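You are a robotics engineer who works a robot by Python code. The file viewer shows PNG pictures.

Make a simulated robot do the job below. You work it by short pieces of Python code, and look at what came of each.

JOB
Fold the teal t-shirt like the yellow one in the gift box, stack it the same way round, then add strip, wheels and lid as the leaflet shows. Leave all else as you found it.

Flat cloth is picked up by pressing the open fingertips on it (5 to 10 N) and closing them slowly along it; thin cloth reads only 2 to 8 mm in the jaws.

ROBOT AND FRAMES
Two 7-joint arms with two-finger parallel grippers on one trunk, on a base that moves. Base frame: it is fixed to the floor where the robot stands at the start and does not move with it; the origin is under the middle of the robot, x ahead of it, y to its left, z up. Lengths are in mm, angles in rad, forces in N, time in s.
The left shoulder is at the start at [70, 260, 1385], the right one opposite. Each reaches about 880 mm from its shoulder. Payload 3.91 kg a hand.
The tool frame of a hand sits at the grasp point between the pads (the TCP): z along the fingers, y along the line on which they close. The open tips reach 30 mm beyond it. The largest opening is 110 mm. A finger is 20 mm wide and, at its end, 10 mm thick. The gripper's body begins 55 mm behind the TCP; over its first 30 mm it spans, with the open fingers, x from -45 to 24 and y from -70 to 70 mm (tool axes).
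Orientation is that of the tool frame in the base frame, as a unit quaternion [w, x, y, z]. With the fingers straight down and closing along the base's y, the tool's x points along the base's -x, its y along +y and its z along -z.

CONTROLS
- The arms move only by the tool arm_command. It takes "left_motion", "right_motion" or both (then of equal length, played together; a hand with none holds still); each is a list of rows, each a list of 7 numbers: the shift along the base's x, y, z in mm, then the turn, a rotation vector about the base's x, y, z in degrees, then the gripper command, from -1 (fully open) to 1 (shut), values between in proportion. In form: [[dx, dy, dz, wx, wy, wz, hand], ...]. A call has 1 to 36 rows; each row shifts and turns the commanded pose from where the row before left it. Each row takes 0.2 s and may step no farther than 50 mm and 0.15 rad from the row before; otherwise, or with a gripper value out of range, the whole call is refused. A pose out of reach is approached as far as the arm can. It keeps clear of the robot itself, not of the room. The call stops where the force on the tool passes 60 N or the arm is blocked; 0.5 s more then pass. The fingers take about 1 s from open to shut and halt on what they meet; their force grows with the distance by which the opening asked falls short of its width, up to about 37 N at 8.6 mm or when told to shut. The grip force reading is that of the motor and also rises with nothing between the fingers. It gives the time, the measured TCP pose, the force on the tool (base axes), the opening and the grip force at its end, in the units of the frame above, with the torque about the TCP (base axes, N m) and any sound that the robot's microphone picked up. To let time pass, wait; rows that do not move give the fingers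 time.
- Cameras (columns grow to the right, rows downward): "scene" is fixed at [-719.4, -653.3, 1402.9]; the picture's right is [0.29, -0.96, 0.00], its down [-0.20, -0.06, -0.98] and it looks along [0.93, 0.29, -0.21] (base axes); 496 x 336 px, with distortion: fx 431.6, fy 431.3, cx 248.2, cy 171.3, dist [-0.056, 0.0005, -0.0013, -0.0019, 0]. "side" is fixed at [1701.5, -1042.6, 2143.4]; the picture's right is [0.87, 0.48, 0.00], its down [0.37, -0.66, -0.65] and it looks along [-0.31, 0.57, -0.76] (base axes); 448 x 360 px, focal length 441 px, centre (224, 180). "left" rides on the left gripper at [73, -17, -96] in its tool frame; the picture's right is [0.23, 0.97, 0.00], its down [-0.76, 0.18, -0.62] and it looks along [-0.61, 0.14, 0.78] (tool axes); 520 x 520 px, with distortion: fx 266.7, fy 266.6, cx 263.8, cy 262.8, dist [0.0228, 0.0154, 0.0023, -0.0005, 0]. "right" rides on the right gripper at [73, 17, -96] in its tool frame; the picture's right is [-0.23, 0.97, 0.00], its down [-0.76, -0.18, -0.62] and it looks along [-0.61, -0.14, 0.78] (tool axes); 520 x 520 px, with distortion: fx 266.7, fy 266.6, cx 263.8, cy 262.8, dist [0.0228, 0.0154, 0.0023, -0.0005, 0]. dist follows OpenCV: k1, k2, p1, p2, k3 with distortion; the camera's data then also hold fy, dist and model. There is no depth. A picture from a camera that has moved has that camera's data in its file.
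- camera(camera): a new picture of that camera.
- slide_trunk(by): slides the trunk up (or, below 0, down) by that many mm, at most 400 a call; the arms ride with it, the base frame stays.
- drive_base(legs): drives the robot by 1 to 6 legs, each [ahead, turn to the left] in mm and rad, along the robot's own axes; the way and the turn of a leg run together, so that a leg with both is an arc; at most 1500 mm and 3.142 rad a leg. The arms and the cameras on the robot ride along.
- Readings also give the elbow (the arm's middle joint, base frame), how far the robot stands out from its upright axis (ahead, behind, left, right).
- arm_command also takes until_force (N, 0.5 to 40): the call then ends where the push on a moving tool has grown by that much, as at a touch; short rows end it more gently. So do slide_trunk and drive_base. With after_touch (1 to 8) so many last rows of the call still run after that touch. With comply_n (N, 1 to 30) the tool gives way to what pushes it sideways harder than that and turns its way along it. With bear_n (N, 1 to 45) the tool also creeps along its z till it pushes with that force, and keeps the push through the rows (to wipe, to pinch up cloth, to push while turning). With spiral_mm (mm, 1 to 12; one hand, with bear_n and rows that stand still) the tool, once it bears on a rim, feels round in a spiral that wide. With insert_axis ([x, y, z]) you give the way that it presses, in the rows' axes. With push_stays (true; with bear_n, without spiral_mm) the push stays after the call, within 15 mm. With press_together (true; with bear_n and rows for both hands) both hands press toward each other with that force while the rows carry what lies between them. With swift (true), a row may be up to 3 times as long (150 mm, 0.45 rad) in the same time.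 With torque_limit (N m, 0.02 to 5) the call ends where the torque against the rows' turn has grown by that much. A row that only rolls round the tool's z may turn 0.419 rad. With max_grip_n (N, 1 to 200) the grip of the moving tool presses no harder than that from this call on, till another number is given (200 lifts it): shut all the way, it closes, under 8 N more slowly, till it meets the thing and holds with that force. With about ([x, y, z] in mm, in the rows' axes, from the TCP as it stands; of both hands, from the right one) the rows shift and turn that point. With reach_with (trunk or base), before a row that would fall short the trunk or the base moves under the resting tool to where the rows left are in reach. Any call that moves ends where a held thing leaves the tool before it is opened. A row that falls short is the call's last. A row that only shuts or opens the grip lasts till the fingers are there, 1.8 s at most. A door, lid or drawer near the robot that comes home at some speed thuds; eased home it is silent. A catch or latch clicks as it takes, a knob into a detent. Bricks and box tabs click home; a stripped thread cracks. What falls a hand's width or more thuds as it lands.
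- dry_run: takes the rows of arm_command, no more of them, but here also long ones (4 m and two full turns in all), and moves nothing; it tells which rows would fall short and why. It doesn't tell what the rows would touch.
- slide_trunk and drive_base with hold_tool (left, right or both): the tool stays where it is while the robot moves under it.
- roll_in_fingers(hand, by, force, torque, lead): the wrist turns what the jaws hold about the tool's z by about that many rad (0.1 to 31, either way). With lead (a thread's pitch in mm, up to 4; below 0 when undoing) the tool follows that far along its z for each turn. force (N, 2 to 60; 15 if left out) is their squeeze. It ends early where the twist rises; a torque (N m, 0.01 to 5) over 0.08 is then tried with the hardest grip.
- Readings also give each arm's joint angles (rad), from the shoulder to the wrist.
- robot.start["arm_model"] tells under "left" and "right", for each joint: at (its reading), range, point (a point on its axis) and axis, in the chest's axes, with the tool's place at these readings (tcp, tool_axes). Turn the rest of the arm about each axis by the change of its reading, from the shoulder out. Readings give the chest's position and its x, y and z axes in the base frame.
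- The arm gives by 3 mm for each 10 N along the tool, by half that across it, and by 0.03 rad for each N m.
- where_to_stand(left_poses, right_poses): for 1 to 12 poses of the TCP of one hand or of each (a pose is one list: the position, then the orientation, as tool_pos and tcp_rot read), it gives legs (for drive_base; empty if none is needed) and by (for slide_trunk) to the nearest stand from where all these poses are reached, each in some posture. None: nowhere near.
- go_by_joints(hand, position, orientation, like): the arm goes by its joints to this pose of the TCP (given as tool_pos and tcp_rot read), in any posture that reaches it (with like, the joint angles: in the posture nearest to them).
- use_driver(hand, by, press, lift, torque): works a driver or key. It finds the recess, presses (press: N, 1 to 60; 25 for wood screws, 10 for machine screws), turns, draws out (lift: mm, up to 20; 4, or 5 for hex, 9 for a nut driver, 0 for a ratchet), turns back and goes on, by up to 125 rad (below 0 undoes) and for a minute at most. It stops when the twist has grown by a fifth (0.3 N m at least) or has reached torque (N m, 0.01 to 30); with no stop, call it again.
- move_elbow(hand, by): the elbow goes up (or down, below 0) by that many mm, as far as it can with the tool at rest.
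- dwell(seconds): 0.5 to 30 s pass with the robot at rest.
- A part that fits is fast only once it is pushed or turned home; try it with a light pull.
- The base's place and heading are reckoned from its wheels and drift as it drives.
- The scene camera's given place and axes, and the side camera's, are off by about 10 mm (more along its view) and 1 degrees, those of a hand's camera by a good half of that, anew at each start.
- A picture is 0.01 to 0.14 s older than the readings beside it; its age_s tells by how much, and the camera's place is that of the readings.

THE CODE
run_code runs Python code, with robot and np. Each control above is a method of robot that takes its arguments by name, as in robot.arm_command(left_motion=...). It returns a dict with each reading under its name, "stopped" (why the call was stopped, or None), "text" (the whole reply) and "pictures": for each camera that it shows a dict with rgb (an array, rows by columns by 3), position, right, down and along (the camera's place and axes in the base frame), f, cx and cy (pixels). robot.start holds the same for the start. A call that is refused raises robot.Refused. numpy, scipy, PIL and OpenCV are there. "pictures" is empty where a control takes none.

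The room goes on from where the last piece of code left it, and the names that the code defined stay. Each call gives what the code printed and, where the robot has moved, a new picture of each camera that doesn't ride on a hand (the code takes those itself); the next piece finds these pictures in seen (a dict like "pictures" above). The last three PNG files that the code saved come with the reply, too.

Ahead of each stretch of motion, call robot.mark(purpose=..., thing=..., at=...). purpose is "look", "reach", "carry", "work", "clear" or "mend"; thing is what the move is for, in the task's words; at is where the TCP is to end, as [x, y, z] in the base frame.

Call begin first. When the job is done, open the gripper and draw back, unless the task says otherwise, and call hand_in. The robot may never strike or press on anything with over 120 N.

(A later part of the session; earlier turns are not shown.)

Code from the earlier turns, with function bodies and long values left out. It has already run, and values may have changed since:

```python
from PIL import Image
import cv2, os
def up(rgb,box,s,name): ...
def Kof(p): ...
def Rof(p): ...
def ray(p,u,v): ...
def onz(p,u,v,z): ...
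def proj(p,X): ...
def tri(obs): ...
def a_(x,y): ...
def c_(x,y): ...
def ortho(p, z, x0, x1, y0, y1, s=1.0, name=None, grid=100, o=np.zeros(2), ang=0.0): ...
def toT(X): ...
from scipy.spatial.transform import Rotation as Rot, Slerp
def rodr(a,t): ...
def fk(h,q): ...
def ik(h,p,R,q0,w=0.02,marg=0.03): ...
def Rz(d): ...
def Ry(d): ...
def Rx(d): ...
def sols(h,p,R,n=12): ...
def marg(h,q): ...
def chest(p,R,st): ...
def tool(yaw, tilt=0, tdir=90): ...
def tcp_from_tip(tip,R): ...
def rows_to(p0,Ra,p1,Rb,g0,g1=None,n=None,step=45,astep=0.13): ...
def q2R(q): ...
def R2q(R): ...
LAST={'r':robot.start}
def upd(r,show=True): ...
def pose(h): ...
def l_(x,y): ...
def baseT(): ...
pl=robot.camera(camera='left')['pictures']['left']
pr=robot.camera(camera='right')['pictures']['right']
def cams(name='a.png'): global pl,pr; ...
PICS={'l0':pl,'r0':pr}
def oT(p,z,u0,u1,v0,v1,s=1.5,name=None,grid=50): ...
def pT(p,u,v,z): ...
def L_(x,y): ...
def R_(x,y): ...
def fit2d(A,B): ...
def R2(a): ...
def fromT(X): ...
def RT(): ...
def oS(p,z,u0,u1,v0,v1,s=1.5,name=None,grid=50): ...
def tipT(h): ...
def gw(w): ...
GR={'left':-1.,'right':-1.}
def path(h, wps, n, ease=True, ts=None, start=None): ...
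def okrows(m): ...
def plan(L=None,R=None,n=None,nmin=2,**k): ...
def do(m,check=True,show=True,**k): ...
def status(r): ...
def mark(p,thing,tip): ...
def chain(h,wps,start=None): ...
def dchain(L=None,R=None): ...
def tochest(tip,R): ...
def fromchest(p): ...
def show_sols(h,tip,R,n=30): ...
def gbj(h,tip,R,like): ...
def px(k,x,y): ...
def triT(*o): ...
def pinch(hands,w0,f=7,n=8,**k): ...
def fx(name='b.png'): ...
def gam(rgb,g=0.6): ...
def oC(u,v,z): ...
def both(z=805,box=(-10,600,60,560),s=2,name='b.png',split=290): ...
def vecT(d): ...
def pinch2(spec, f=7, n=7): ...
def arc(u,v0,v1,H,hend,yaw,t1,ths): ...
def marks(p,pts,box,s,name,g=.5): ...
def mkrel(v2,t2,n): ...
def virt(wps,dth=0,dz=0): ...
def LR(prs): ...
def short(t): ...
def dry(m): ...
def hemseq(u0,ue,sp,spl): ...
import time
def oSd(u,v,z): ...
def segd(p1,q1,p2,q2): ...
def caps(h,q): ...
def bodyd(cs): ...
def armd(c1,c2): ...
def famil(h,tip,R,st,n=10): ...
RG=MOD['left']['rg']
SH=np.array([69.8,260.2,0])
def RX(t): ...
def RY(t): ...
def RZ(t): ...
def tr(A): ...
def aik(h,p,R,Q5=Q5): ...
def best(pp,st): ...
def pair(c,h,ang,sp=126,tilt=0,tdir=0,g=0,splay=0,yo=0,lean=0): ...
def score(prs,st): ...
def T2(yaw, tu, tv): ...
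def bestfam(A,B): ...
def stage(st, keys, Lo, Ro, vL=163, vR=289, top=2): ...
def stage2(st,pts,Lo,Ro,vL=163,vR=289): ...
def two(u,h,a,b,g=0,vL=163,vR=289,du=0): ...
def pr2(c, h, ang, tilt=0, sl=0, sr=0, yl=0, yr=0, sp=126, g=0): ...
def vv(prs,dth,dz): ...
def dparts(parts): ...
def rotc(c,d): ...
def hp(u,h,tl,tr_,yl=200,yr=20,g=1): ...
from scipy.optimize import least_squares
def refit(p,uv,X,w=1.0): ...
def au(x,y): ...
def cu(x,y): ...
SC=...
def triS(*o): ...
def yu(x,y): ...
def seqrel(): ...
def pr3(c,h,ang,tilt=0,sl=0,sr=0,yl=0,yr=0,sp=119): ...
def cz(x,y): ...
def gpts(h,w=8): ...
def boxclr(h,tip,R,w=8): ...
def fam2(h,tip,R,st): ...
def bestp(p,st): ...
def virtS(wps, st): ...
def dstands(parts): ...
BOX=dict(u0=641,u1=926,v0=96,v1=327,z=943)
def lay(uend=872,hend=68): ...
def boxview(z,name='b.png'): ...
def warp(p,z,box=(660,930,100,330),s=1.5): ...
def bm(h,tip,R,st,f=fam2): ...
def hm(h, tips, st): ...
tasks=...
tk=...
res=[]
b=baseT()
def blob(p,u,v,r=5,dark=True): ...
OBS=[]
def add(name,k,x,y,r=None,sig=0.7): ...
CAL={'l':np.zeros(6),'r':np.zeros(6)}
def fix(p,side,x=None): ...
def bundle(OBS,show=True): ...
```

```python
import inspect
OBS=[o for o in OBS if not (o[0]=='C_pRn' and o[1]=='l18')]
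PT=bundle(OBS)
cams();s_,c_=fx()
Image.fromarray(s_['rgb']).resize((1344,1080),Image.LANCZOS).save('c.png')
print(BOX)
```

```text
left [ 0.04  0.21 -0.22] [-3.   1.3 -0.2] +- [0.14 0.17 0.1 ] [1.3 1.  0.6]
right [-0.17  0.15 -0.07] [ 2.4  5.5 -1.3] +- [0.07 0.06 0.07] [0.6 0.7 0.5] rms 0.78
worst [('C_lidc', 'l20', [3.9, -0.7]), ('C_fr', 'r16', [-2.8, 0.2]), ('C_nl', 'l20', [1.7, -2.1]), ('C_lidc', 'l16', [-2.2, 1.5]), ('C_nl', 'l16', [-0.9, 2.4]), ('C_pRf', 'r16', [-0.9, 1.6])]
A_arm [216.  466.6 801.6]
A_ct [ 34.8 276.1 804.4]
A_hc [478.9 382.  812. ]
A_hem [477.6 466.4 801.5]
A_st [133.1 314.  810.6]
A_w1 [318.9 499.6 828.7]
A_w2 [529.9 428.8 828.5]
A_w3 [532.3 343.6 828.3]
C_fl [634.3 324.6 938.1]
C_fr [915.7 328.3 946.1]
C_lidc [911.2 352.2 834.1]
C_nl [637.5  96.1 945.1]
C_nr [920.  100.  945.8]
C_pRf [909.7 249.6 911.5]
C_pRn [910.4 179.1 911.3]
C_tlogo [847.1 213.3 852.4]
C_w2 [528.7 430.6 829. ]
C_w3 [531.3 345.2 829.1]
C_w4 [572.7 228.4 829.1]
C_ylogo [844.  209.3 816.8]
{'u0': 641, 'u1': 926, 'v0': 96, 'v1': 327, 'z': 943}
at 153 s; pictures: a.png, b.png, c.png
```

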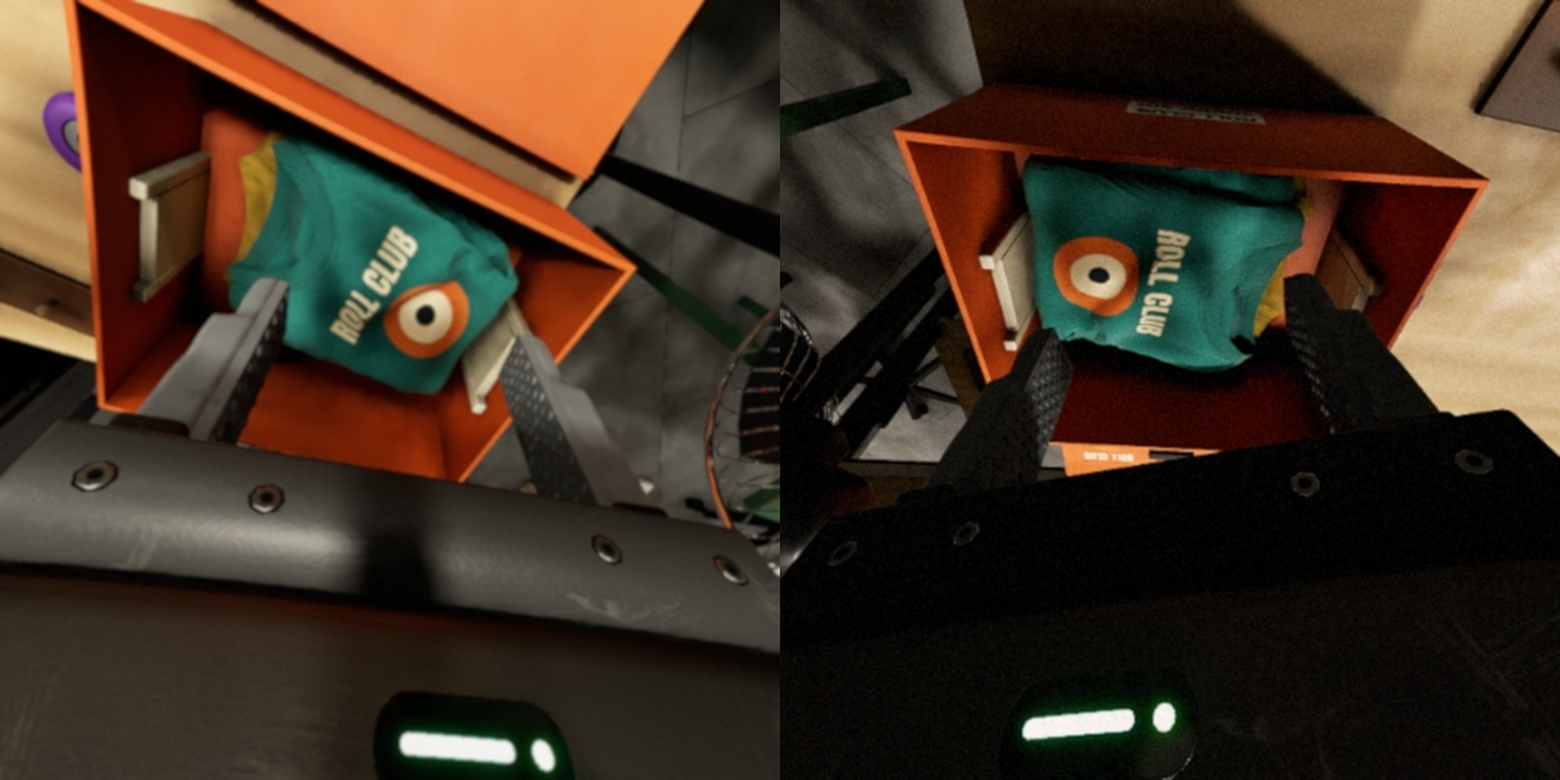

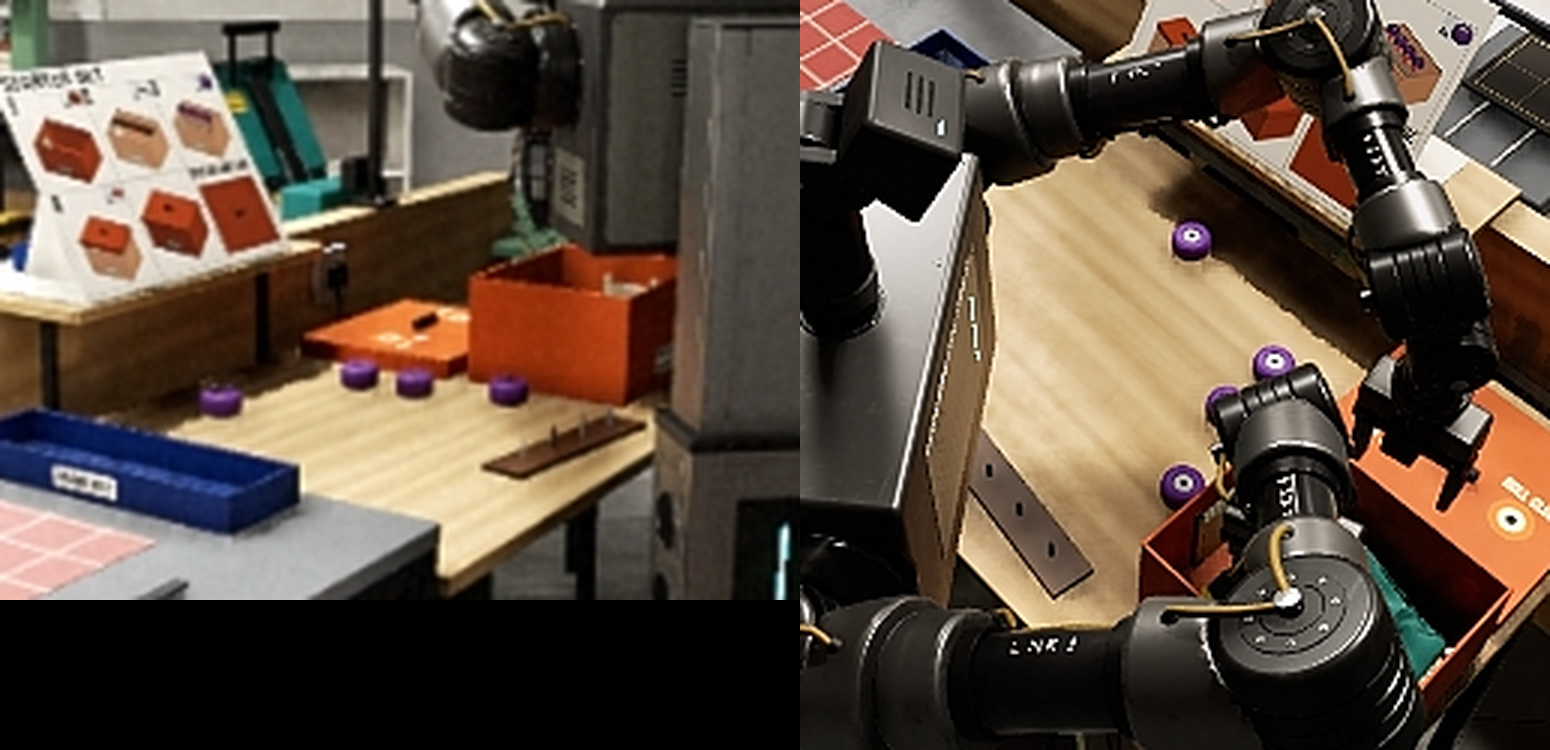

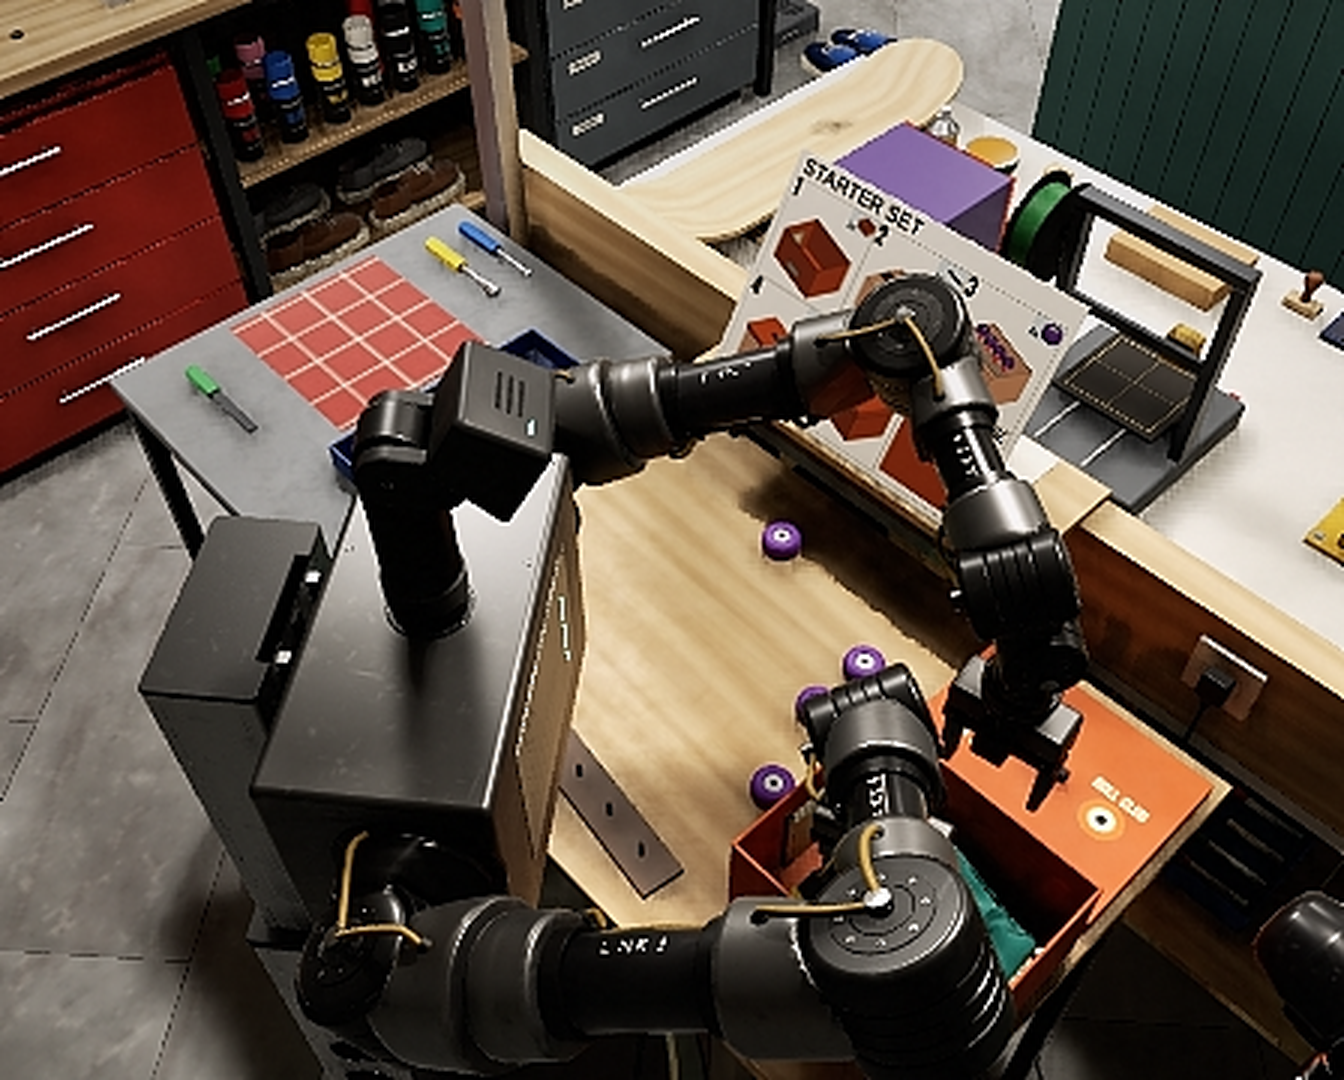

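```python
print(list(PICS.keys()))
def crop(p,X,r=40,s=6,cal=None):
    q=fix(p,cal) if cal else p
    u,v=proj(q,np.array([fromT(np.array(X,float))]))[0]
    u0,v0=int(round(u))-r,int(round(v))-r
    im=Image.fromarray(gam(p['rgb']) if cal=='r' else p['rgb']).crop((u0,v0,u0+2*r,v0+2*r)).resize((2*r*s,2*r*s),Image.BICUBIC)
    return im,u0,v0
for k in ['l15','l16','l17','l18','l19','l20','r15','r16','r17','r18','r19','r20']:
    if k in PICS:
        p=PICS[k];print(k,toT(p['position']).round(),proj(fix(p,k[0]),np.array([fromT(np.array([645,175,911.])),fromT(np.array([645,246,911.]))])).round().tolist())
```

```text
['l0', 'r0', 'l1', 'r1', 'l2', 'r2', 'l3', 'r3', 'l4', 'r4', 'l5', 'r5', 'l6', 'r6', 'l7', 'l8', 'r8', 'l9', 'r9', 'l10', 'r10', 'l11', 'r11', 'l12', 'r12', 'l13', 'r13', 'l14', 'r14', 'l15', 'r15', 'l16', 'r16', 'l17', 'r17', 'l18', 'r18', 'l19', 'r19', 'l20', 'r20']
l15 [ 617.  343. 1287.] [[130.0, 115.0], [147.0, 52.0]]
l16 [ 618.  344. 1152.] [[126.0, 180.0], [148.0, 109.0]]
l17 [ 644.  331. 1158.] [[183.0, 206.0], [214.0, 145.0]]
l18 [ 810.  338. 1015.] [[-194.0, 271.0], [-404.0, 92.0]]
l19 [854. 340. 994.] [[-443.0, 308.0], [-1313.0, 9.0]]
l20 [ 760.  357. 1167.] [[92.0, 197.0], [94.0, 126.0]]
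r15 [ 671.   58. 1291.] [[383.0, 114.0], [361.0, 168.0]]
r16 [ 671.   59. 1156.] [[372.0, 165.0], [345.0, 224.0]]
r17 [ 693.   53. 1144.] [[306.0, 162.0], [292.0, 221.0]]
r18 [ 832.   60. 1007.] [[660.0, 255.0], [551.0, 330.0]]
r19 [867.  63. 987.] [[1002.0, 258.0], [714.0, 355.0]]
r20 [ 796.   40. 1159.] [[397.0, 193.0], [372.0, 244.0]]
at 153 s; pictures: none, as the robot has not moved
```

```python
from PIL import ImageDraw
def sheet(items,name='a.png',r=55,s=4.5,cols=3,g=0.6):
    W=int(2*r*s);rows=(len(items)+cols-1)//cols;im=Image.new('RGB',(W*cols,W*rows));info=[]
    for i,(k,X) in enumerate(items):
        p=PICS[k];q=fix(p,k[0]);u,v=proj(q,np.array([fromT(np.array(X,float))]))[0];u0,v0=int(round(u))-r,int(round(v))-r
        c=Image.fromarray(gam(p['rgb'],g)).crop((u0,v0,u0+2*r,v0+2*r)).resize((W,W),Image.BICUBIC);ImageDraw.Draw(c).text((4,4),k,fill=(255,255,0))
        im.paste(c,((i%cols)*W,(i//cols)*W));info.append((k,u0,v0,(i%cols)*W,(i//cols)*W,W/(2*r),W))
    im.save(name);global SH;SH=info
def sp(x,y):
    for k,u0,v0,x0,y0,s,W in SH:
        if x0<=x<x0+W and y0<=y<y0+W: return k,u0+(x-x0+.5)/s-.5,v0+(y-y0+.5)/s-.5
sheet([(k,[645,210,905]) for k in ['l16','l17','l20','r16','r17','r20']])
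```

```text
at 153 s; pictures: a.png
```

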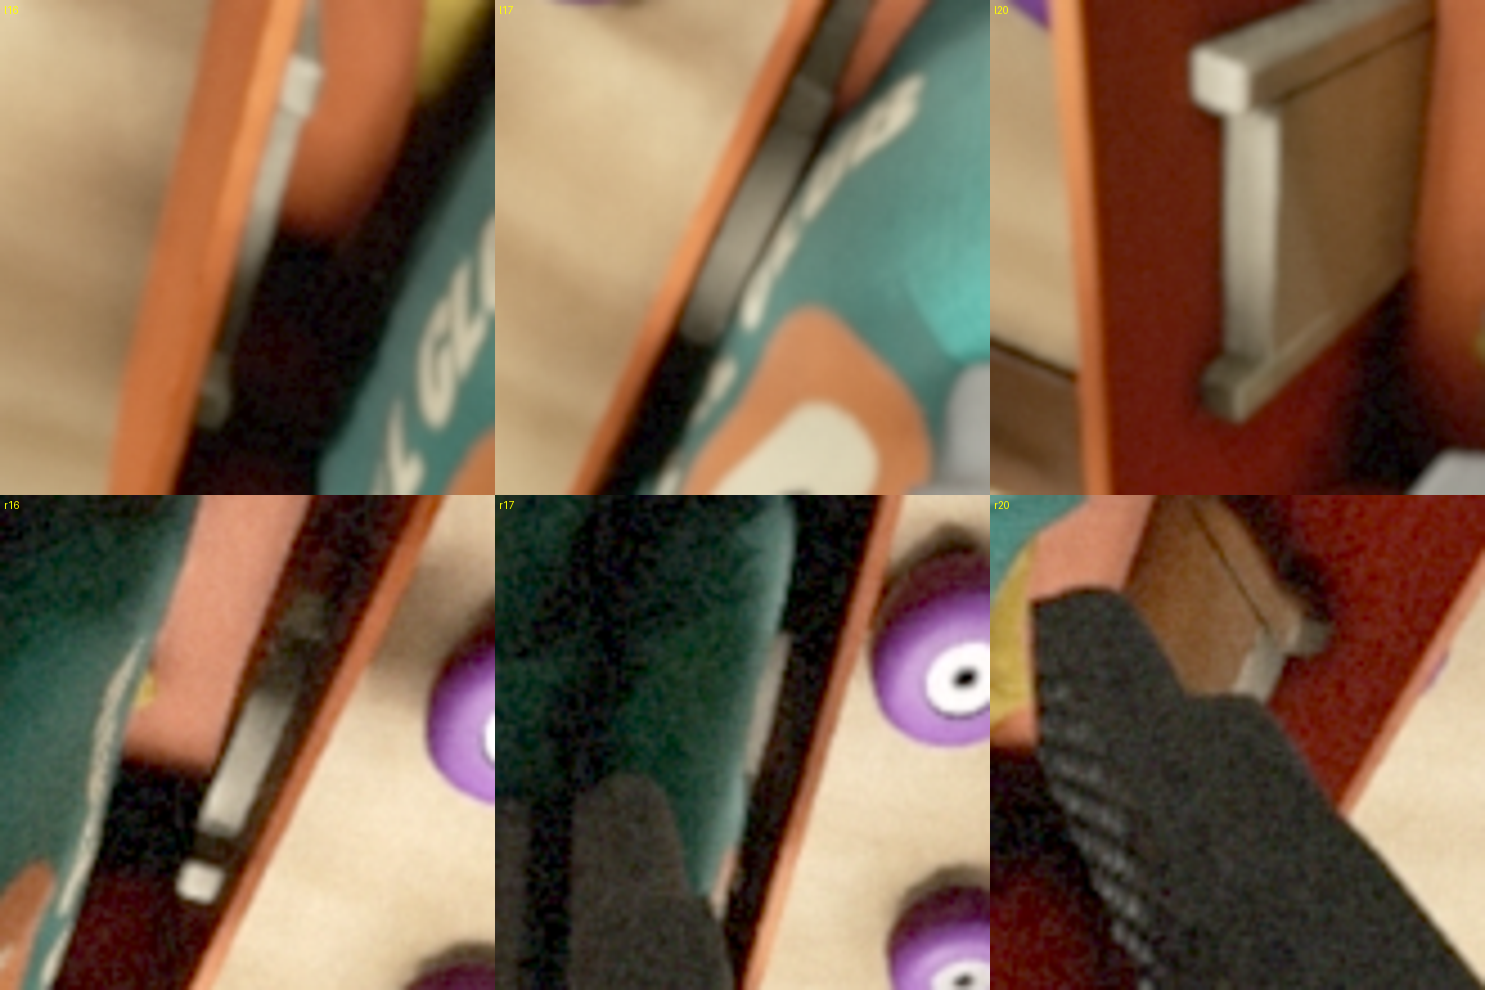

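```python
def adds(name,x,y,sig=0.4):
    k,u,v=sp(x,y);OBS.append((name,k,u,v,sig))
adds('C_pLf',1220,79);adds('C_pLf',200,882);adds('C_pLf',298,90,0.7)
adds('C_pLn',1220,385,0.7);adds('C_pLn',1312,637,0.8);adds('C_pLn',212,410,1.0);adds('C_pLn',305,620,1.2)
PT=bundle(OBS)
for n in ['C_pLf','C_pLn','C_pRf','C_pRn']: print(n,[(o[1]) for o in OBS if o[0]==n])
print((PT['C_pLf']+PT['C_pLn'])/2,(PT['C_pRf']+PT['C_pRn'])/2)
```

```text
left [ 0.    0.31 -0.24] [-3.7  1.5 -0.5] +- [0.14 0.15 0.1 ] [1.2 1.  0.6]
right [-0.15  0.13 -0.06] [ 2.3  6.  -1.3] +- [0.07 0.06 0.07] [0.6 0.7 0.5] rms 0.83
worst [('C_lidc', 'l20', [3.6, -0.7]), ('C_pLn', 'l20', [0.0, 3.1]), ('C_lidc', 'l16', [-2.2, 1.7]), ('C_nl', 'l20', [1.5, -2.3]), ('C_fr', 'r16', [-2.7, 0.2]), ('C_nl', 'l16', [-0.6, 2.3])]
A_arm [216.2 466.5 802. ]
A_ct [ 35.  275.9 804.5]
A_hc [478.7 382.2 812.3]
A_hem [477.4 466.6 801.6]
A_st [133.4 313.9 810.9]
A_w1 [318.9 499.5 829.2]
A_w2 [529.7 429.  828.8]
A_w3 [532.1 343.7 828.6]
C_fl [634.  324.2 938.7]
C_fr [915.5 328.2 946.6]
C_lidc [910.5 352.  835.2]
C_nl [637.6  96.2 945.7]
C_nr [920.1 100.2 946.2]
C_pLf [643.5 245.5 911.7]
C_pLn [644.9 176.5 911.8]
C_pRf [909.7 249.5 912. ]
C_pRn [910.4 179.1 911.9]
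C_tlogo [847.1 213.2 853.1]
C_w2 [528.7 431.1 829. ]
C_w3 [531.3 345.6 829.2]
C_w4 [572.8 228.3 830.2]
C_ylogo [844.  209.3 817.5]
C_pLf ['l20', 'r16', 'l16']
C_pLn ['l20', 'r20', 'l16', 'r16']
C_pRf ['r15', 'r16', 'l15', 'l16', 'l17', 'r17', 'r20']
C_pRn ['r15', 'r16', 'l16', 'l17', 'r20', 'l20', 'r18']
[644.19  210.977 911.75 ] [910.034 214.324 911.945]
at 153 s; pictures: none, as the robot has not moved
```

```python
BOX.update(u0=635,u1=919,v0=97,v1=328,z=946)
b0=baseT();print(b0,LAST['r']['chest position'])
S1=(b0[0]-120*np.cos(np.radians(b0[2])),b0[1]-120*np.sin(np.radians(b0[2])),b0[2],1400);S2=(446,-123,33,1400);print(S1)
def restand(w,a,b):
    A=Rz(b[2]-a[2]);return (np.array([b[0],b[1],b[3]])+A@(np.array(w[0],float)-[a[0],a[1],a[3]]),A@w[1],w[2])
RW=(np.array([800,-10,1045.]),tool(283,15,90),gw(80));RW1=restand(RW,S2,S1);print(RW1[0])
print('right watch',bm('right',RW[0],RW[1],S2))
for nm,tip,R_,st in [('strip',(441,71,802),tool(-7),S1),('look',(520,110,960),tool(-7),S1),('lift',(520,150,985),tool(-7),S1),('slot',(777,213,905),tool(0.7),S2),('slot hi',(777,213,985),tool(0.7),S2),('lid',(775,475,838),tool(0),S2),('lid hi',(775,475,1010),tool(0),S2),('lid on',(777,213,955),tool(0),S2)]:
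    print(nm,bm('left',tip,R_,st))
for yaw in (0,20,40,60,90):
  for tl in (28,):
    print('yaw',yaw,'tilt',tl)
    for nm,tip in [('w1',(319,500,808)),('w2',(529,431,808)),('w3',(531,345,808)),('w4',(573,228,808)),('p1',(683,212,917)),('p1h',(683,212,975)),('p4',(872,214,917)),('p4h',(872,214,975))]:
        print('  ',nm,bm('left',tip,tool(yaw,tl,yaw),S2),boxclr('left',tip,tool(yaw,tl,yaw),70))
```

```text
[ 436.857 -118.908   41.611] [1190.0, -608.5, 1248.1]
(np.float64(347.1368551953246), np.float64(-198.59711207440074), np.float64(41.61124069211056), 1400)
[ 680.227  -33.867 1045.   ]
Traceback (most recent call last):
  File "code78", line 6, in bm
    Q,C_,rad,mg=f(h,tip,R,st)
                ~^^^^^^^^^^^^
  File "code67", line 4, in fam2
    Q,C,rad,mg=_fam(h,tip,R,st)
               ~~~~^^^^^^^^^^^^
  File "code38", line 33, in fam
    Q,c=aik(h,*chest(np.array(tip)-30*R[:,2],R,st))
        ~~~^^^^^^^^^^^^^^^^^^^^^^^^^^^^^^^^^^^^^^^^
  File "code38", line 10, in aik
    Rh=R@R0.T;W=p-SH+Rh@np.array([0,0,190.]);w7=Rh.T@W;L2=W@W
                ~^~~
numpy._core._exceptions._UFuncNoLoopError: ufunc 'subtract' did not contain a loop with signature matching types (dtype('float64'), dtype('<U32')) -> None
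at 153 s; pictures: none, as the robot has not moved
```

```python
import linecache
SH=np.array([69.8,260.2,0])
def sheet(items,name='a.png',r=55,s=4.5,cols=3,g=0.6):
    global SHEET
    W=int(2*r*s);rows=(len(items)+cols-1)//cols;im=Image.new('RGB',(W*cols,W*rows));info=[]
    for i,(k,X) in enumerate(items):
        p=PICS[k];q=fix(p,k[0]);u,v=proj(q,np.array([fromT(np.array(X,float))]))[0] if len(X)==3 else X;u0,v0=int(round(u))-r,int(round(v))-r
        c=Image.fromarray(gam(p['rgb'],g)).crop((u0,v0,u0+2*r,v0+2*r)).resize((W,W),Image.BICUBIC);ImageDraw.Draw(c).text((4,4),k,fill=(255,255,0))
        im.paste(c,((i%cols)*W,(i//cols)*W));info.append((k,u0,v0,(i%cols)*W,(i//cols)*W,W/(2*r),W))
    im.save(name);SHEET=info
def sp(x,y):
    for k,u0,v0,x0,y0,s,W in SHEET:
        if x0<=x<x0+W and y0<=y<y0+W: return k,u0+(x-x0+.5)/s-.5,v0+(y-y0+.5)/s-.5
print('right watch',bm('right',RW[0],RW[1],S2))
for nm,tip,R_,st in [('strip',(441,71,802),tool(-7),S1),('look',(520,110,960),tool(-7),S1),('lift',(520,150,985),tool(-7),S1),('slot',(777,213,905),tool(0.7),S2),('slot hi',(777,213,985),tool(0.7),S2),('lid',(775,475,838),tool(0),S2),('lid hi',(775,475,1010),tool(0),S2),('lid on',(777,213,955),tool(0),S2)]:
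    print(nm,bm('left',tip,R_,st))
for yaw in (0,20,40,60,90):
  for tl in (28,):
    print('yaw',yaw,'tilt',tl)
    for nm,tip in [('w1',(319,500,808)),('w2',(529,431,808)),('w3',(531,345,808)),('w4',(573,228,808)),('p1',(683,212,917)),('p1h',(683,212,975)),('p4',(872,214,917)),('p4h',(872,214,975))]:
        print('  ',nm,bm('left',tip,tool(yaw,tl,yaw),S2),boxclr('left',tip,tool(yaw,tl,yaw),70))
print(np.round(LAST['r']['left_joint angles'],2),np.round(LAST['r']['right_joint angles'],2),RG)
```

```text
right watch (0.12, [1.9, 0.1, -2.4, 2.4, -0.6, -0.5, 2.3])
strip (0.4, [1.0, 0.3, -2.2, 1.9, -1.0, -0.8, -0.8])
look (0.33, [1.5, 0.2, -2.1, 2.2, -1.1, -0.4, -0.5])
lift (0.31, [1.6, 0.3, -2.1, 2.2, -1.1, -0.3, -0.6])
slot (0.41, [1.4, 0.2, -2.1, 1.6, -1.0, -0.2, -0.7])
slot hi (0.42, [1.6, 0.2, -2.1, 1.8, -1.0, -0.1, -0.5])
lid (0.46, [1.2, 0.4, -2.0, 0.8, -1.0, 0.1, -1.6])
lid hi (0.39, [1.7, 0.5, -2.2, 1.3, -1.0, 0.2, -1.3])
lid on (0.41, [1.5, 0.2, -2.1, 1.7, -1.0, -0.1, -0.6])
yaw 0 tilt 28
   w1 (0.87, [0.0, 1.4, -1.4, 1.4, 0.2, 0.2, -2.1]) 327
   w2 (0.81, [0.2, 1.2, -1.1, 1.7, -0.2, -0.3, -2.1]) 111
   w3 (0.62, [0.0, 1.1, -1.1, 1.9, -0.2, -0.5, -2.2]) 70
   w4 (0.5, [0.6, 0.9, -2.0, 2.0, 0.3, -0.8, -2.1]) 27
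   p1 (0.32, [0.5, 0.7, -1.1, 2.2, -1.1, -1.1, -1.3]) 16
   p1h (0.15, [1.5, 0.4, -2.4, 2.4, -0.6, -1.0, -0.7]) 43
   p4 (0.59, [1.2, 0.4, -1.7, 1.6, -0.8, -0.7, -1.1]) 34
   p4h (0.59, [1.4, 0.3, -1.9, 1.8, -0.9, -0.6, -0.9]) 48
yaw 20 tilt 28
   w1 (0.97, [0.1, 1.4, -1.6, 1.5, 0.4, -0.0, -1.8]) 318
   w2 (0.72, [0.2, 1.2, -1.2, 1.8, -0.1, -0.5, -1.9]) 101
   w3 (0.57, [0.6, 1.1, -2.0, 1.9, 0.3, -0.8, -1.8]) 74
   w4 (0.49, [0.5, 0.8, -2.0, 2.0, 0.6, -1.1, -2.1]) 27
   p1 (0.31, [1.3, 0.3, -2.3, 2.2, -1.1, -1.1, 0.1]) 4
   p1h (0.15, [0.2, 0.5, -1.1, 2.4, 0.5, -1.7, -2.7]) 31
   p4 (0.43, [1.2, 0.2, -1.9, 1.6, -1.0, -0.8, -0.6]) 18
   p4h (0.4, [1.4, 0.2, -2.0, 1.8, -1.0, -0.7, -0.3]) 38
yaw 40 tilt 28
   w1 (0.87, [-0.1, 1.4, -1.4, 1.6, 0.4, -0.3, -1.6]) 305
   w2 (0.67, [0.1, 1.1, -1.1, 1.8, -0.1, -0.8, -1.6]) 84
   w3 (0.54, [0.6, 1.0, -2.0, 2.0, 0.4, -1.0, -1.6]) 66
   w4 (0.35, [0.1, 0.6, -1.5, 2.0, 1.1, -1.2, -2.6]) 24
   p1 (0.33, [0.6, 0.6, -1.7, 2.2, 0.6, -1.7, -1.9]) 6
   p1h (0.17, [1.1, 0.4, -2.4, 2.3, 1.2, -1.8, -1.9]) 25
   p4 (0.28, [0.5, 0.1, -1.0, 1.6, 0.5, -1.6, -2.5]) 5
   p4h (0.28, [0.5, 0.1, -1.0, 1.8, 0.4, -1.7, -2.4]) 30
yaw 60 tilt 28
   w1 (0.79, [0.1, 1.4, -1.6, 1.7, 0.4, -0.6, -1.3]) 291
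   w2 (0.38, [0.9, 1.0, -2.2, 1.9, -0.1, -1.0, -0.8]) 73
   w3 (0.54, [-0.0, 0.9, -1.1, 2.0, 0.5, -1.2, -1.9]) 53
   w4 (0.45, [0.6, 0.6, -1.9, 2.0, 0.0, -1.6, -0.9]) 11
   p1 (0.14, [0.4, 0.5, -1.2, 2.1, 0.0, -1.9, -1.5]) 0
   p1h (-0.06, [1.6, -0.2, -2.4, 2.3, -1.4, -0.6, 1.5]) 24
   p4 (0.24, [0.5, 0.1, -1.1, 1.5, 0.2, -1.7, -1.8]) 0
   p4h (0.15, [0.6, 0.1, -1.0, 1.7, 0.2, -1.9, -1.9]) 25
yaw 90 tilt 28
   w1 (0.71, [-0.1, 1.3, -1.1, 1.8, 0.0, -0.9, -0.8]) 258
   w2 (0.43, [1.0, 0.7, -2.1, 1.8, -1.0, -1.0, 0.5]) 37
   w3 (0.47, [0.1, 0.8, -1.0, 1.9, 0.0, -1.5, -1.1]) 34
   w4 (0.23, [0.3, 0.5, -1.4, 1.9, 0.0, -1.8, -0.8]) 4
   p1 (-0.02, [1.4, -0.2, -2.3, 1.9, -1.4, -0.4, 1.6]) 1
   p1h (-0.03, [1.6, -0.2, -2.3, 2.1, -1.4, -0.3, 1.7]) 24
   p4 (0.03, [0.7, -0.1, -1.2, 1.3, 0.5, -1.9, -1.6]) 2
   p4h (-0.16, [1.5, -0.3, -2.1, 1.2, -1.4, -0.2, 1.0]) 24
[ 1.97  0.13 -1.93  1.59 -1.26  0.39  0.9 ] [ 2.08  0.17 -1.91  2.1  -1.06  0.22  2.34] [[-1.152  2.967]
 [-0.401  2.566]
 [-2.566  2.566]
 [ 0.035  2.513]
 [-1.466  1.466]
 [-2.007  2.007]
 [-3.002  3.002]]
at 153 s; pictures: none, as the robot has not moved
```

```python
P_strip=[((441,71,802),tool(-7)),((500,100,940),tool(-7)),((560,170,985),tool(-3))]
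P_rest=[((777,213,905),tool(0.7)),((777,213,985),tool(0.7)),((319,500,808),tool(50,28,50)),((573,228,808),tool(0,28,0)),((600,225,975),tool(0,28,0)),((683,212,917),tool(0,28,0)),((683,212,975),tool(0,28,0)),((872,214,917),tool(0,28,0)),((872,214,975),tool(0,28,0))]
P_lid=[((775,475,838),tool(0)),((775,475,1010),tool(0)),((777,213,1010),tool(0)),((777,213,955),tool(0))]
def sc(P,st): return min(bm('left',t,R_,st)[0] for t,R_ in P)
t0=time.time();out=[]
for hd in (20,28,35,42,50):
  for u0 in (330,360,390,420,450):
    for v0 in (-125,-150,-175,-200):
        a=max((sc(P_strip,(u0,v0,hd,z)),z) for z in (1350,1420))
        if a[0]<0.05: continue
        b_=max((sc(P_rest,(u0,v0,hd,z)),z) for z in (1350,1420));c=max((sc(P_lid,(u0,v0,hd,z)),z) for z in (1200,1280,1350,1420))
        out.append((min(a[0],b_[0],c[0]),u0,v0,hd,a,b_,c))
out.sort(reverse=True)
for o in out[:12]: print(o)
print(time.time()-t0)
```

```text
(0.23, 330, -125, 28, (0.24, 1420), (0.24, 1420), (0.23, 1280))
(0.16, 360, -175, 28, (0.16, 1420), (0.23, 1420), (0.2, 1280))
(0.15, 360, -150, 28, (0.15, 1420), (0.2, 1420), (0.27, 1280))
(0.14, 360, -125, 35, (0.17, 1420), (0.14, 1420), (0.19, 1200))
(0.14, 330, -150, 20, (0.14, 1420), (0.18, 1420), (0.27, 1280))
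(0.14, 330, -175, 20, (0.14, 1420), (0.21, 1420), (0.23, 1280))
(0.11, 450, -200, 42, (0.12, 1420), (0.26, 1420), (0.11, 1200))
(0.11, 420, -200, 35, (0.11, 1420), (0.23, 1420), (0.18, 1280))
(0.11, 390, -175, 35, (0.16, 1420), (0.25, 1420), (0.11, 1200))
(0.11, 330, -125, 20, (0.11, 1420), (0.15, 1420), (0.35, 1350))
(0.11, 330, -150, 28, (0.23, 1420), (0.27, 1420), (0.11, 1200))
(0.11, 330, -200, 20, (0.15, 1420), (0.24, 1420), (0.11, 1280))
0.8043060302734375
at 153 s; pictures: none, as the robot has not moved
```

```python
def legs_end(legs,b=None):
    u,v,h=baseT() if b is None else b;h=np.radians(h)
    for d,a in legs:
        c=d if abs(a)<1e-6 else d*np.sin(a/2)/(a/2)
        u+=c*np.cos(h+a/2);v+=c*np.sin(h+a/2);h+=a
    return u,v,np.degrees(h)
out=[]
for hd in (22,25,28,31,34):
  for d in (80,95,110,125):
    a_=np.radians(hd-b0[2])
    for legs in ([(-d,a_)],[(0,a_),(-d,0)]):
        u0,v0,_=legs_end(legs)
        a=max((sc(P_strip,(u0,v0,hd,z)),z) for z in (1380,1420))
        b_=max((sc(P_rest,(u0,v0,hd,z)),z) for z in (1380,1420));c=max((sc(P_lid,(u0,v0,hd,z)),z) for z in (1160,1200,1240,1280,1350))
        out.append((min(a[0],b_[0],c[0]),round(u0),round(v0),hd,d,len(legs),a,b_,c))
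out.sort(reverse=True)
for o in out[:14]: print(o)
print({k:v for k,v in LAST['r'].items() if 'stand' in k or 'elbow' in k or 'out' in k})
```

```text
(0.18, 337, -165, 25, 110, 2, (0.18, 1420), (0.23, 1420), (0.21, 1280))
(0.18, 321, -166, 22, 125, 2, (0.18, 1420), (0.24, 1420), (0.21, 1280))
(0.17, 374, -168, 34, 80, 1, (0.19, 1420), (0.26, 1420), (0.17, 1240))
(0.17, 371, -164, 34, 80, 2, (0.2, 1420), (0.26, 1420), (0.17, 1240))
(0.17, 368, -160, 31, 80, 2, (0.17, 1420), (0.23, 1420), (0.21, 1280))
(0.17, 353, -164, 28, 95, 2, (0.17, 1420), (0.23, 1420), (0.21, 1280))
(0.16, 372, -166, 31, 80, 1, (0.16, 1420), (0.23, 1420), (0.21, 1280))
(0.16, 359, -173, 28, 95, 1, (0.16, 1420), (0.23, 1420), (0.2, 1280))
(0.16, 345, -179, 25, 110, 1, (0.16, 1420), (0.23, 1420), (0.19, 1280))
(0.16, 331, -184, 22, 125, 1, (0.16, 1420), (0.24, 1420), (0.18, 1240))
(0.15, 351, -159, 25, 95, 2, (0.15, 1420), (0.19, 1420), (0.27, 1280))
(0.15, 335, -160, 22, 110, 2, (0.15, 1420), (0.2, 1420), (0.26, 1280))
(0.14, 355, -168, 31, 95, 2, (0.2, 1420), (0.27, 1420), (0.14, 1240))
(0.13, 371, -164, 28, 80, 1, (0.13, 1420), (0.19, 1420), (0.27, 1280))
{'left_elbow': [1479.0, -192.0, 1386.0], 'right_elbow': [1676.0, -733.0, 1423.0], 'stands out': [600.0, 280.0, 350.0, 370.0], "left joints allow a turn about the tool's z of": [4.189, -2.094], "right joints allow a turn about the tool's z of": [0.698, -5.411]}
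at 153 s; pictures: none, as the robot has not moved
```

```python
LEG=[(-82,np.radians(31-b0[2]))];S2=(*legs_end(LEG),1420);print(S2)
S0=(*b0,LAST['r']['chest position'][2])
cur=restand((*tipT('left'),0),S0,S2);curR=restand((*tipT('right'),0),S0,S2);print(cur[0],curR[0])
g=gw(85)
seq=[((640,140,1060),tool(30),g),((510,110,950),tool(-7),g),((455,80,860),tool(-7),g),((441,71,802),tool(-7),g),((448,100,850),tool(-7),g),((475,170,965),tool(-3),g),((600,205,985),tool(0),g),((777,213,975),tool(.7),g),((777,213,905),tool(.7),g),((777,213,985),tool(.7),g),((600,225,975),tool(0,28,0),g),((573,228,808),tool(0,28,0),g),((590,225,975),tool(0,28,0),g),((683,212,975),tool(0,28,0),g),((683,212,917),tool(0,28,0),g),((683,212,975),tool(0,28,0),g),((560,300,975),tool(0,28,0),g),((531,345,808),tool(0,28,0),g),((580,280,975),tool(0,28,0),g),((872,214,975),tool(0,28,0),g),((872,214,917),tool(0,28,0),g),((872,214,975),tool(0,28,0),g),((560,300,975),tool(0,28,0),g),((319,500,808),tool(50,28,50),g)]
for w in seq: print(w[0],bm('left',w[0],w[1],S2))
for RWt in [((800,-10,1045.),tool(283,15,90)),((830,-20,1040.),tool(283,15,90)),((830,-20,1040.),tool(300,10,120)),((850,0,1040.),tool(310,10,130))]:
    print(RWt[0],bm('right',*RWt,S2))
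V=virtS(seq,S2)
for i in (9,16,24):
    try: dchain(L=V[:i])
    except Exception as e: print(e)
```

```text
(np.float64(370.8700362674278), np.float64(-167.39056873416357), np.float64(31.0), 1420)
[ 792.18   166.935 1212.9  ] [ 763.353    9.051 1213.662]
(640, 140, 1060) (0.34, [1.7, 0.3, -2.1, 2.2, -1.1, -0.1, 0.3])
(510, 110, 950) (0.16, [1.4, 0.2, -2.3, 2.4, -1.0, -0.6, -0.2])
(455, 80, 860) (0.27, [1.0, 0.3, -2.2, 2.2, -1.2, -0.9, -0.3])
(441, 71, 802) (0.43, [0.8, 0.4, -2.1, 2.0, -1.0, -1.0, -0.7])
(448, 100, 850) (0.35, [1.0, 0.4, -2.2, 2.1, -1.1, -0.9, -0.5])
(475, 170, 965) (0.07, [1.5, 0.4, -2.4, 2.4, -1.0, -0.7, -0.3])
(600, 205, 985) (0.39, [1.6, 0.4, -2.2, 2.1, -1.0, -0.3, -0.5])
(777, 213, 975) (0.4, [1.5, 0.2, -2.1, 1.4, -1.0, 0.0, -0.8])
(777, 213, 905) (0.35, [1.3, 0.1, -2.0, 1.2, -1.0, -0.0, -1.0])
(777, 213, 985) (0.4, [1.6, 0.2, -2.1, 1.4, -1.0, 0.1, -0.8])
(600, 225, 975) (0.23, [0.6, 0.9, -1.0, 2.3, -1.2, -0.9, -1.2])
(573, 228, 808) (0.69, [0.2, 0.8, -1.1, 1.8, -0.2, -0.7, -2.2])
(590, 225, 975) (0.21, [0.6, 0.9, -1.1, 2.3, -1.1, -0.9, -1.2])
(683, 212, 975) (0.42, [1.0, 0.7, -1.5, 2.1, -1.0, -0.8, -1.1])
(683, 212, 917) (0.57, [0.7, 0.7, -1.2, 1.9, -0.9, -0.9, -1.5])
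(683, 212, 975) (0.42, [1.0, 0.7, -1.5, 2.1, -1.0, -0.8, -1.1])
(560, 300, 975) (0.29, [0.6, 1.1, -1.1, 2.2, -0.8, -0.7, -1.5])
(531, 345, 808) (0.83, [0.2, 1.0, -1.0, 1.7, -0.3, -0.4, -2.1])
(580, 280, 975) (0.28, [0.6, 1.1, -1.1, 2.2, -0.9, -0.7, -1.5])
(872, 214, 975) (0.57, [1.2, 0.3, -1.6, 1.4, -0.9, -0.5, -1.3])
(872, 214, 917) (0.53, [1.0, 0.3, -1.4, 1.3, -0.8, -0.6, -1.5])
(872, 214, 975) (0.57, [1.2, 0.3, -1.6, 1.4, -0.9, -0.5, -1.3])
(560, 300, 975) (0.29, [0.6, 1.1, -1.1, 2.2, -0.8, -0.7, -1.5])
(319, 500, 808) (0.95, [0.1, 1.3, -1.3, 1.6, 0.2, -0.4, -1.4])
(800, -10, 1045.0) (0.46, [1.6, 0.4, -2.0, 2.1, -1.0, -0.3, 1.9])
(830, -20, 1040.0) (0.51, [1.6, 0.4, -2.0, 2.0, -1.0, -0.3, 1.8])
(830, -20, 1040.0) (0.51, [1.6, 0.4, -2.0, 1.9, -1.0, -0.1, 1.5])
(850, 0, 1040.0) (0.51, [1.6, 0.3, -2.0, 1.8, -1.0, 0.0, 1.3])
dry: 9 rows; every row is in reach
dry: 16 rows; every row is in reach
dry: 24 rows; every row is in reach
at 153 s; pictures: scene, side
```

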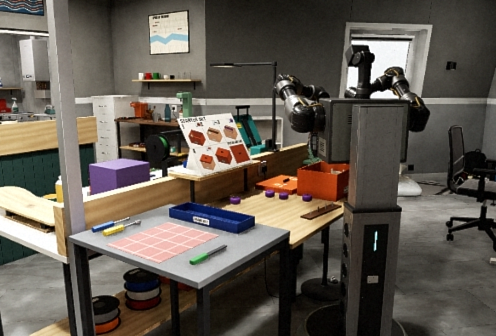

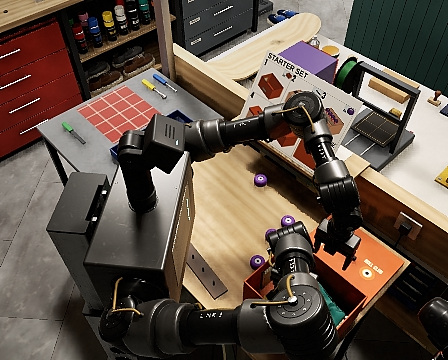

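```python
mark('reach','strip',(441,71,802))
r=robot.slide_trunk(by=float(1420-LAST['r']['chest position'][2]));upd(r,False);status(r)
r=robot.drive_base(legs=[[float(a),float(b_)] for a,b_ in LEG]);upd(r,False);status(r)
g=gw(85)
m=plan(L=[((640,135,1050),tool(30),g),((505,98,920),tool(-7),g)],R=[((825,-20,1040),tool(283,15,90),GR['right'])],nmin=12)
r=do(m)
cams();PICS['l21'],PICS['r21']=pl,pr
```

```text
t 155.4 stopped: None base [ 436.9 -118.9   41.6] chest z 1420.2
  left tip [ 790.2  287.5 1211.9] F_T [-0.  -0.2 -0.2] w 80.2 g 0.0 q [ 1.98  0.12 -1.95  1.59 -1.23  0.4   0.9 ]
  right tip [ 790.3  127.7 1212.3] F_T [-0.2  0.   0.2] w 80.4 g 0.0 q [ 2.08  0.17 -1.92  2.1  -1.05  0.22  2.34]
t 157.1 stopped: None base [ 370.6 -170.    31. ] chest z 1420.2
  left tip [ 790.6  165.4 1212.8] F_T [-0.2 -0.4  0.1] w 80.2 g 0.1 q [ 1.98  0.12 -1.95  1.59 -1.24  0.4   0.91]
  right tip [ 761.6    8.3 1213.2] F_T [-1.1  0.4  0.1] w 80.4 g 0.0 q [ 2.08  0.17 -1.91  2.1  -1.05  0.22  2.35]
dry: 14 rows; every row is in reach
t 161.0 stopped: None base [ 370.9 -169.9   31. ] chest z 1419.6
  left tip [505.4  98.6 919.9] F_T [ 0.  -0.3  0.1] w 83.4 g 0.0 q [ 1.28  0.2  -2.26  2.27 -1.14 -0.69 -0.22]
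  right tip [ 825.   -19.6 1039.9] F_T [-0.2  0.3  0.4] w 80.4 g 0.0 q [ 1.68  0.38 -2.12  2.01 -0.83 -0.24  1.85]
at 161 s; pictures: scene, side, a.png
```

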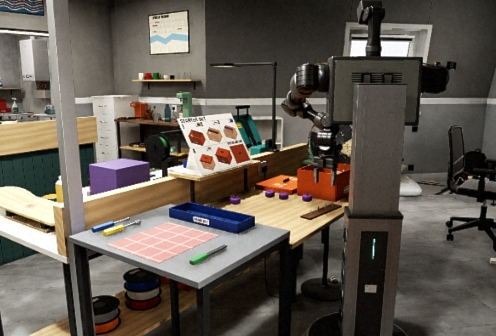

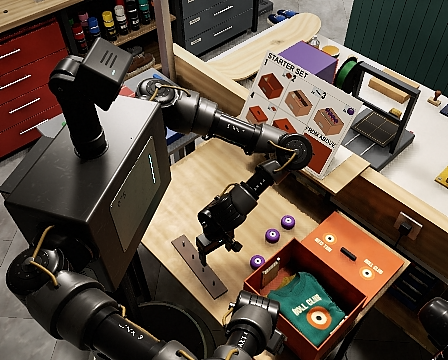

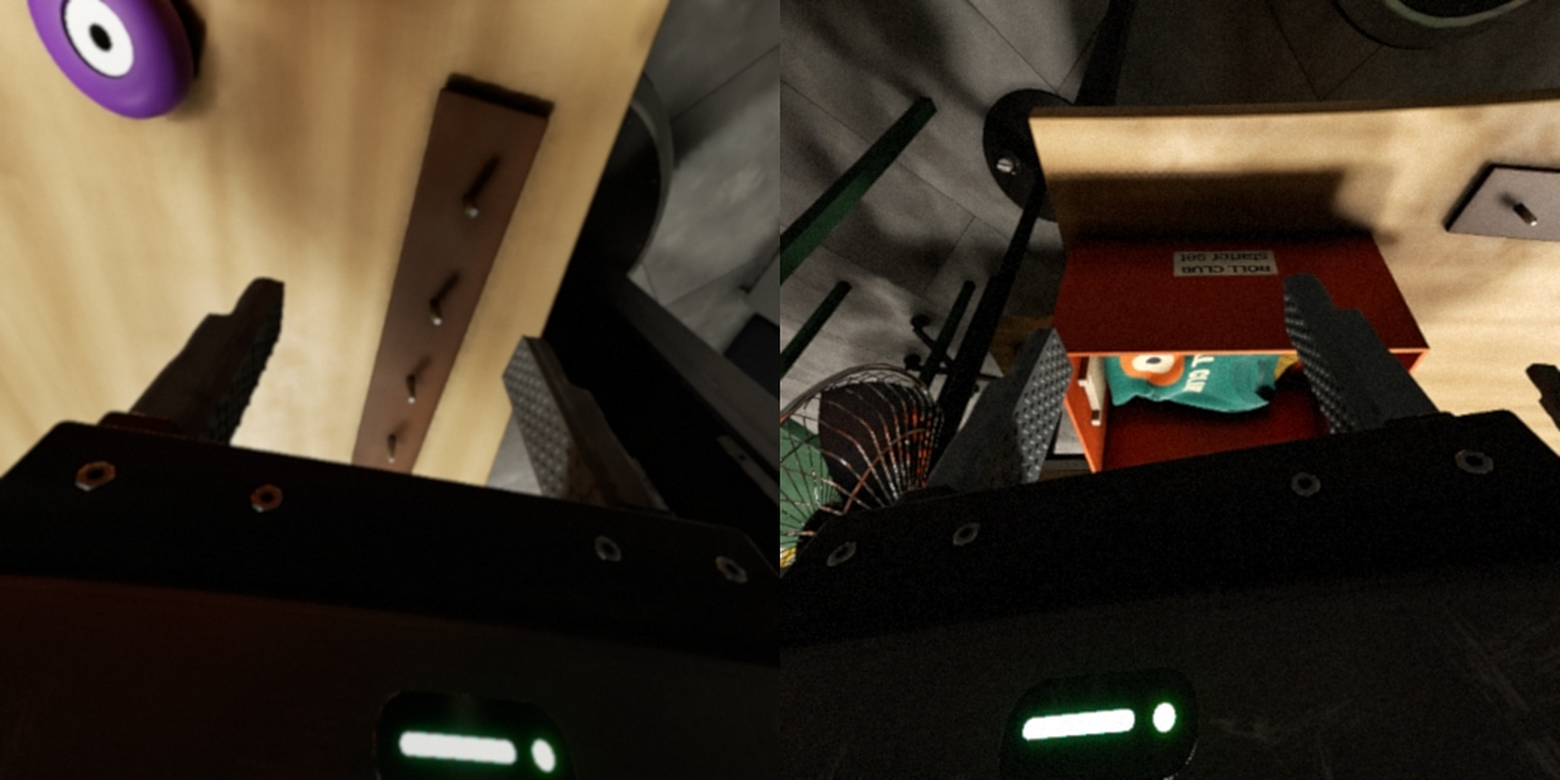

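```python
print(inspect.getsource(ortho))
a=oT(fix(PICS['l21'],'l'),807,280,620,0,140,4,None,20)
q=fix(PICS['r21'],'r');b_=oT(q,807,280,620,0,140,4,None,20)
sd=dict(SC);sd['rgb']=seen['side']['rgb']
c=oT(sd,807,280,620,0,140,4,None,20)
print(type(a))
im=Image.new('RGB',(1360,560*3))
for i,x in enumerate((a,b_,c)):
    x=x if isinstance(x,Image.Image) else Image.fromarray(x)
    im.paste(x,(0,560*i))
im.save('a.png')
```

```text
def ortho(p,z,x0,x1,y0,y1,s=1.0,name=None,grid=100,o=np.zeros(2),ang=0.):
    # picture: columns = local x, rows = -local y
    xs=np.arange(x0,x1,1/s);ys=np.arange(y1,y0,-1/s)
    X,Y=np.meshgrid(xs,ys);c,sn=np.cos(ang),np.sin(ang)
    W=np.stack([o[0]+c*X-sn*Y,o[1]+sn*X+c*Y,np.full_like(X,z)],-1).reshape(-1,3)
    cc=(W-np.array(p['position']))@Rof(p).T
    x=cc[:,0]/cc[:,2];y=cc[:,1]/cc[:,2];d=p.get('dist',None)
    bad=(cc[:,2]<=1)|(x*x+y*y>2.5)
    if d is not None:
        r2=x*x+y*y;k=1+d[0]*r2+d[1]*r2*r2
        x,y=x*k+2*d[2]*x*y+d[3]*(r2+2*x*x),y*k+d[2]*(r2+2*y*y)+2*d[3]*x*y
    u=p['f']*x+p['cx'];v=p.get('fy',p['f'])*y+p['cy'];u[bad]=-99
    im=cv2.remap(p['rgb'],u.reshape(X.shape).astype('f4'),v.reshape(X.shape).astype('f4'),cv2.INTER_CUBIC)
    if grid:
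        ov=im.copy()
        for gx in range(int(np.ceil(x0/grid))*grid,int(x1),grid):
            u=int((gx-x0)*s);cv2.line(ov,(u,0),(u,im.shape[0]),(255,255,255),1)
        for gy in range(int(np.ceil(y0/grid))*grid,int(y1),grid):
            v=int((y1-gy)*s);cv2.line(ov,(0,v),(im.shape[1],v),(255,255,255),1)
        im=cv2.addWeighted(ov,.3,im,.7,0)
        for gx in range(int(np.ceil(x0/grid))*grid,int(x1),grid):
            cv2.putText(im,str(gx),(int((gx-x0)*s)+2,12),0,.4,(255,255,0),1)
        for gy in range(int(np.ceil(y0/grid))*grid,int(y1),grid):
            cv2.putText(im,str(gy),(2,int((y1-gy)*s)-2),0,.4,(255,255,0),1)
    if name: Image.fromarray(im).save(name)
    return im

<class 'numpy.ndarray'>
at 161 s; pictures: a.png
```

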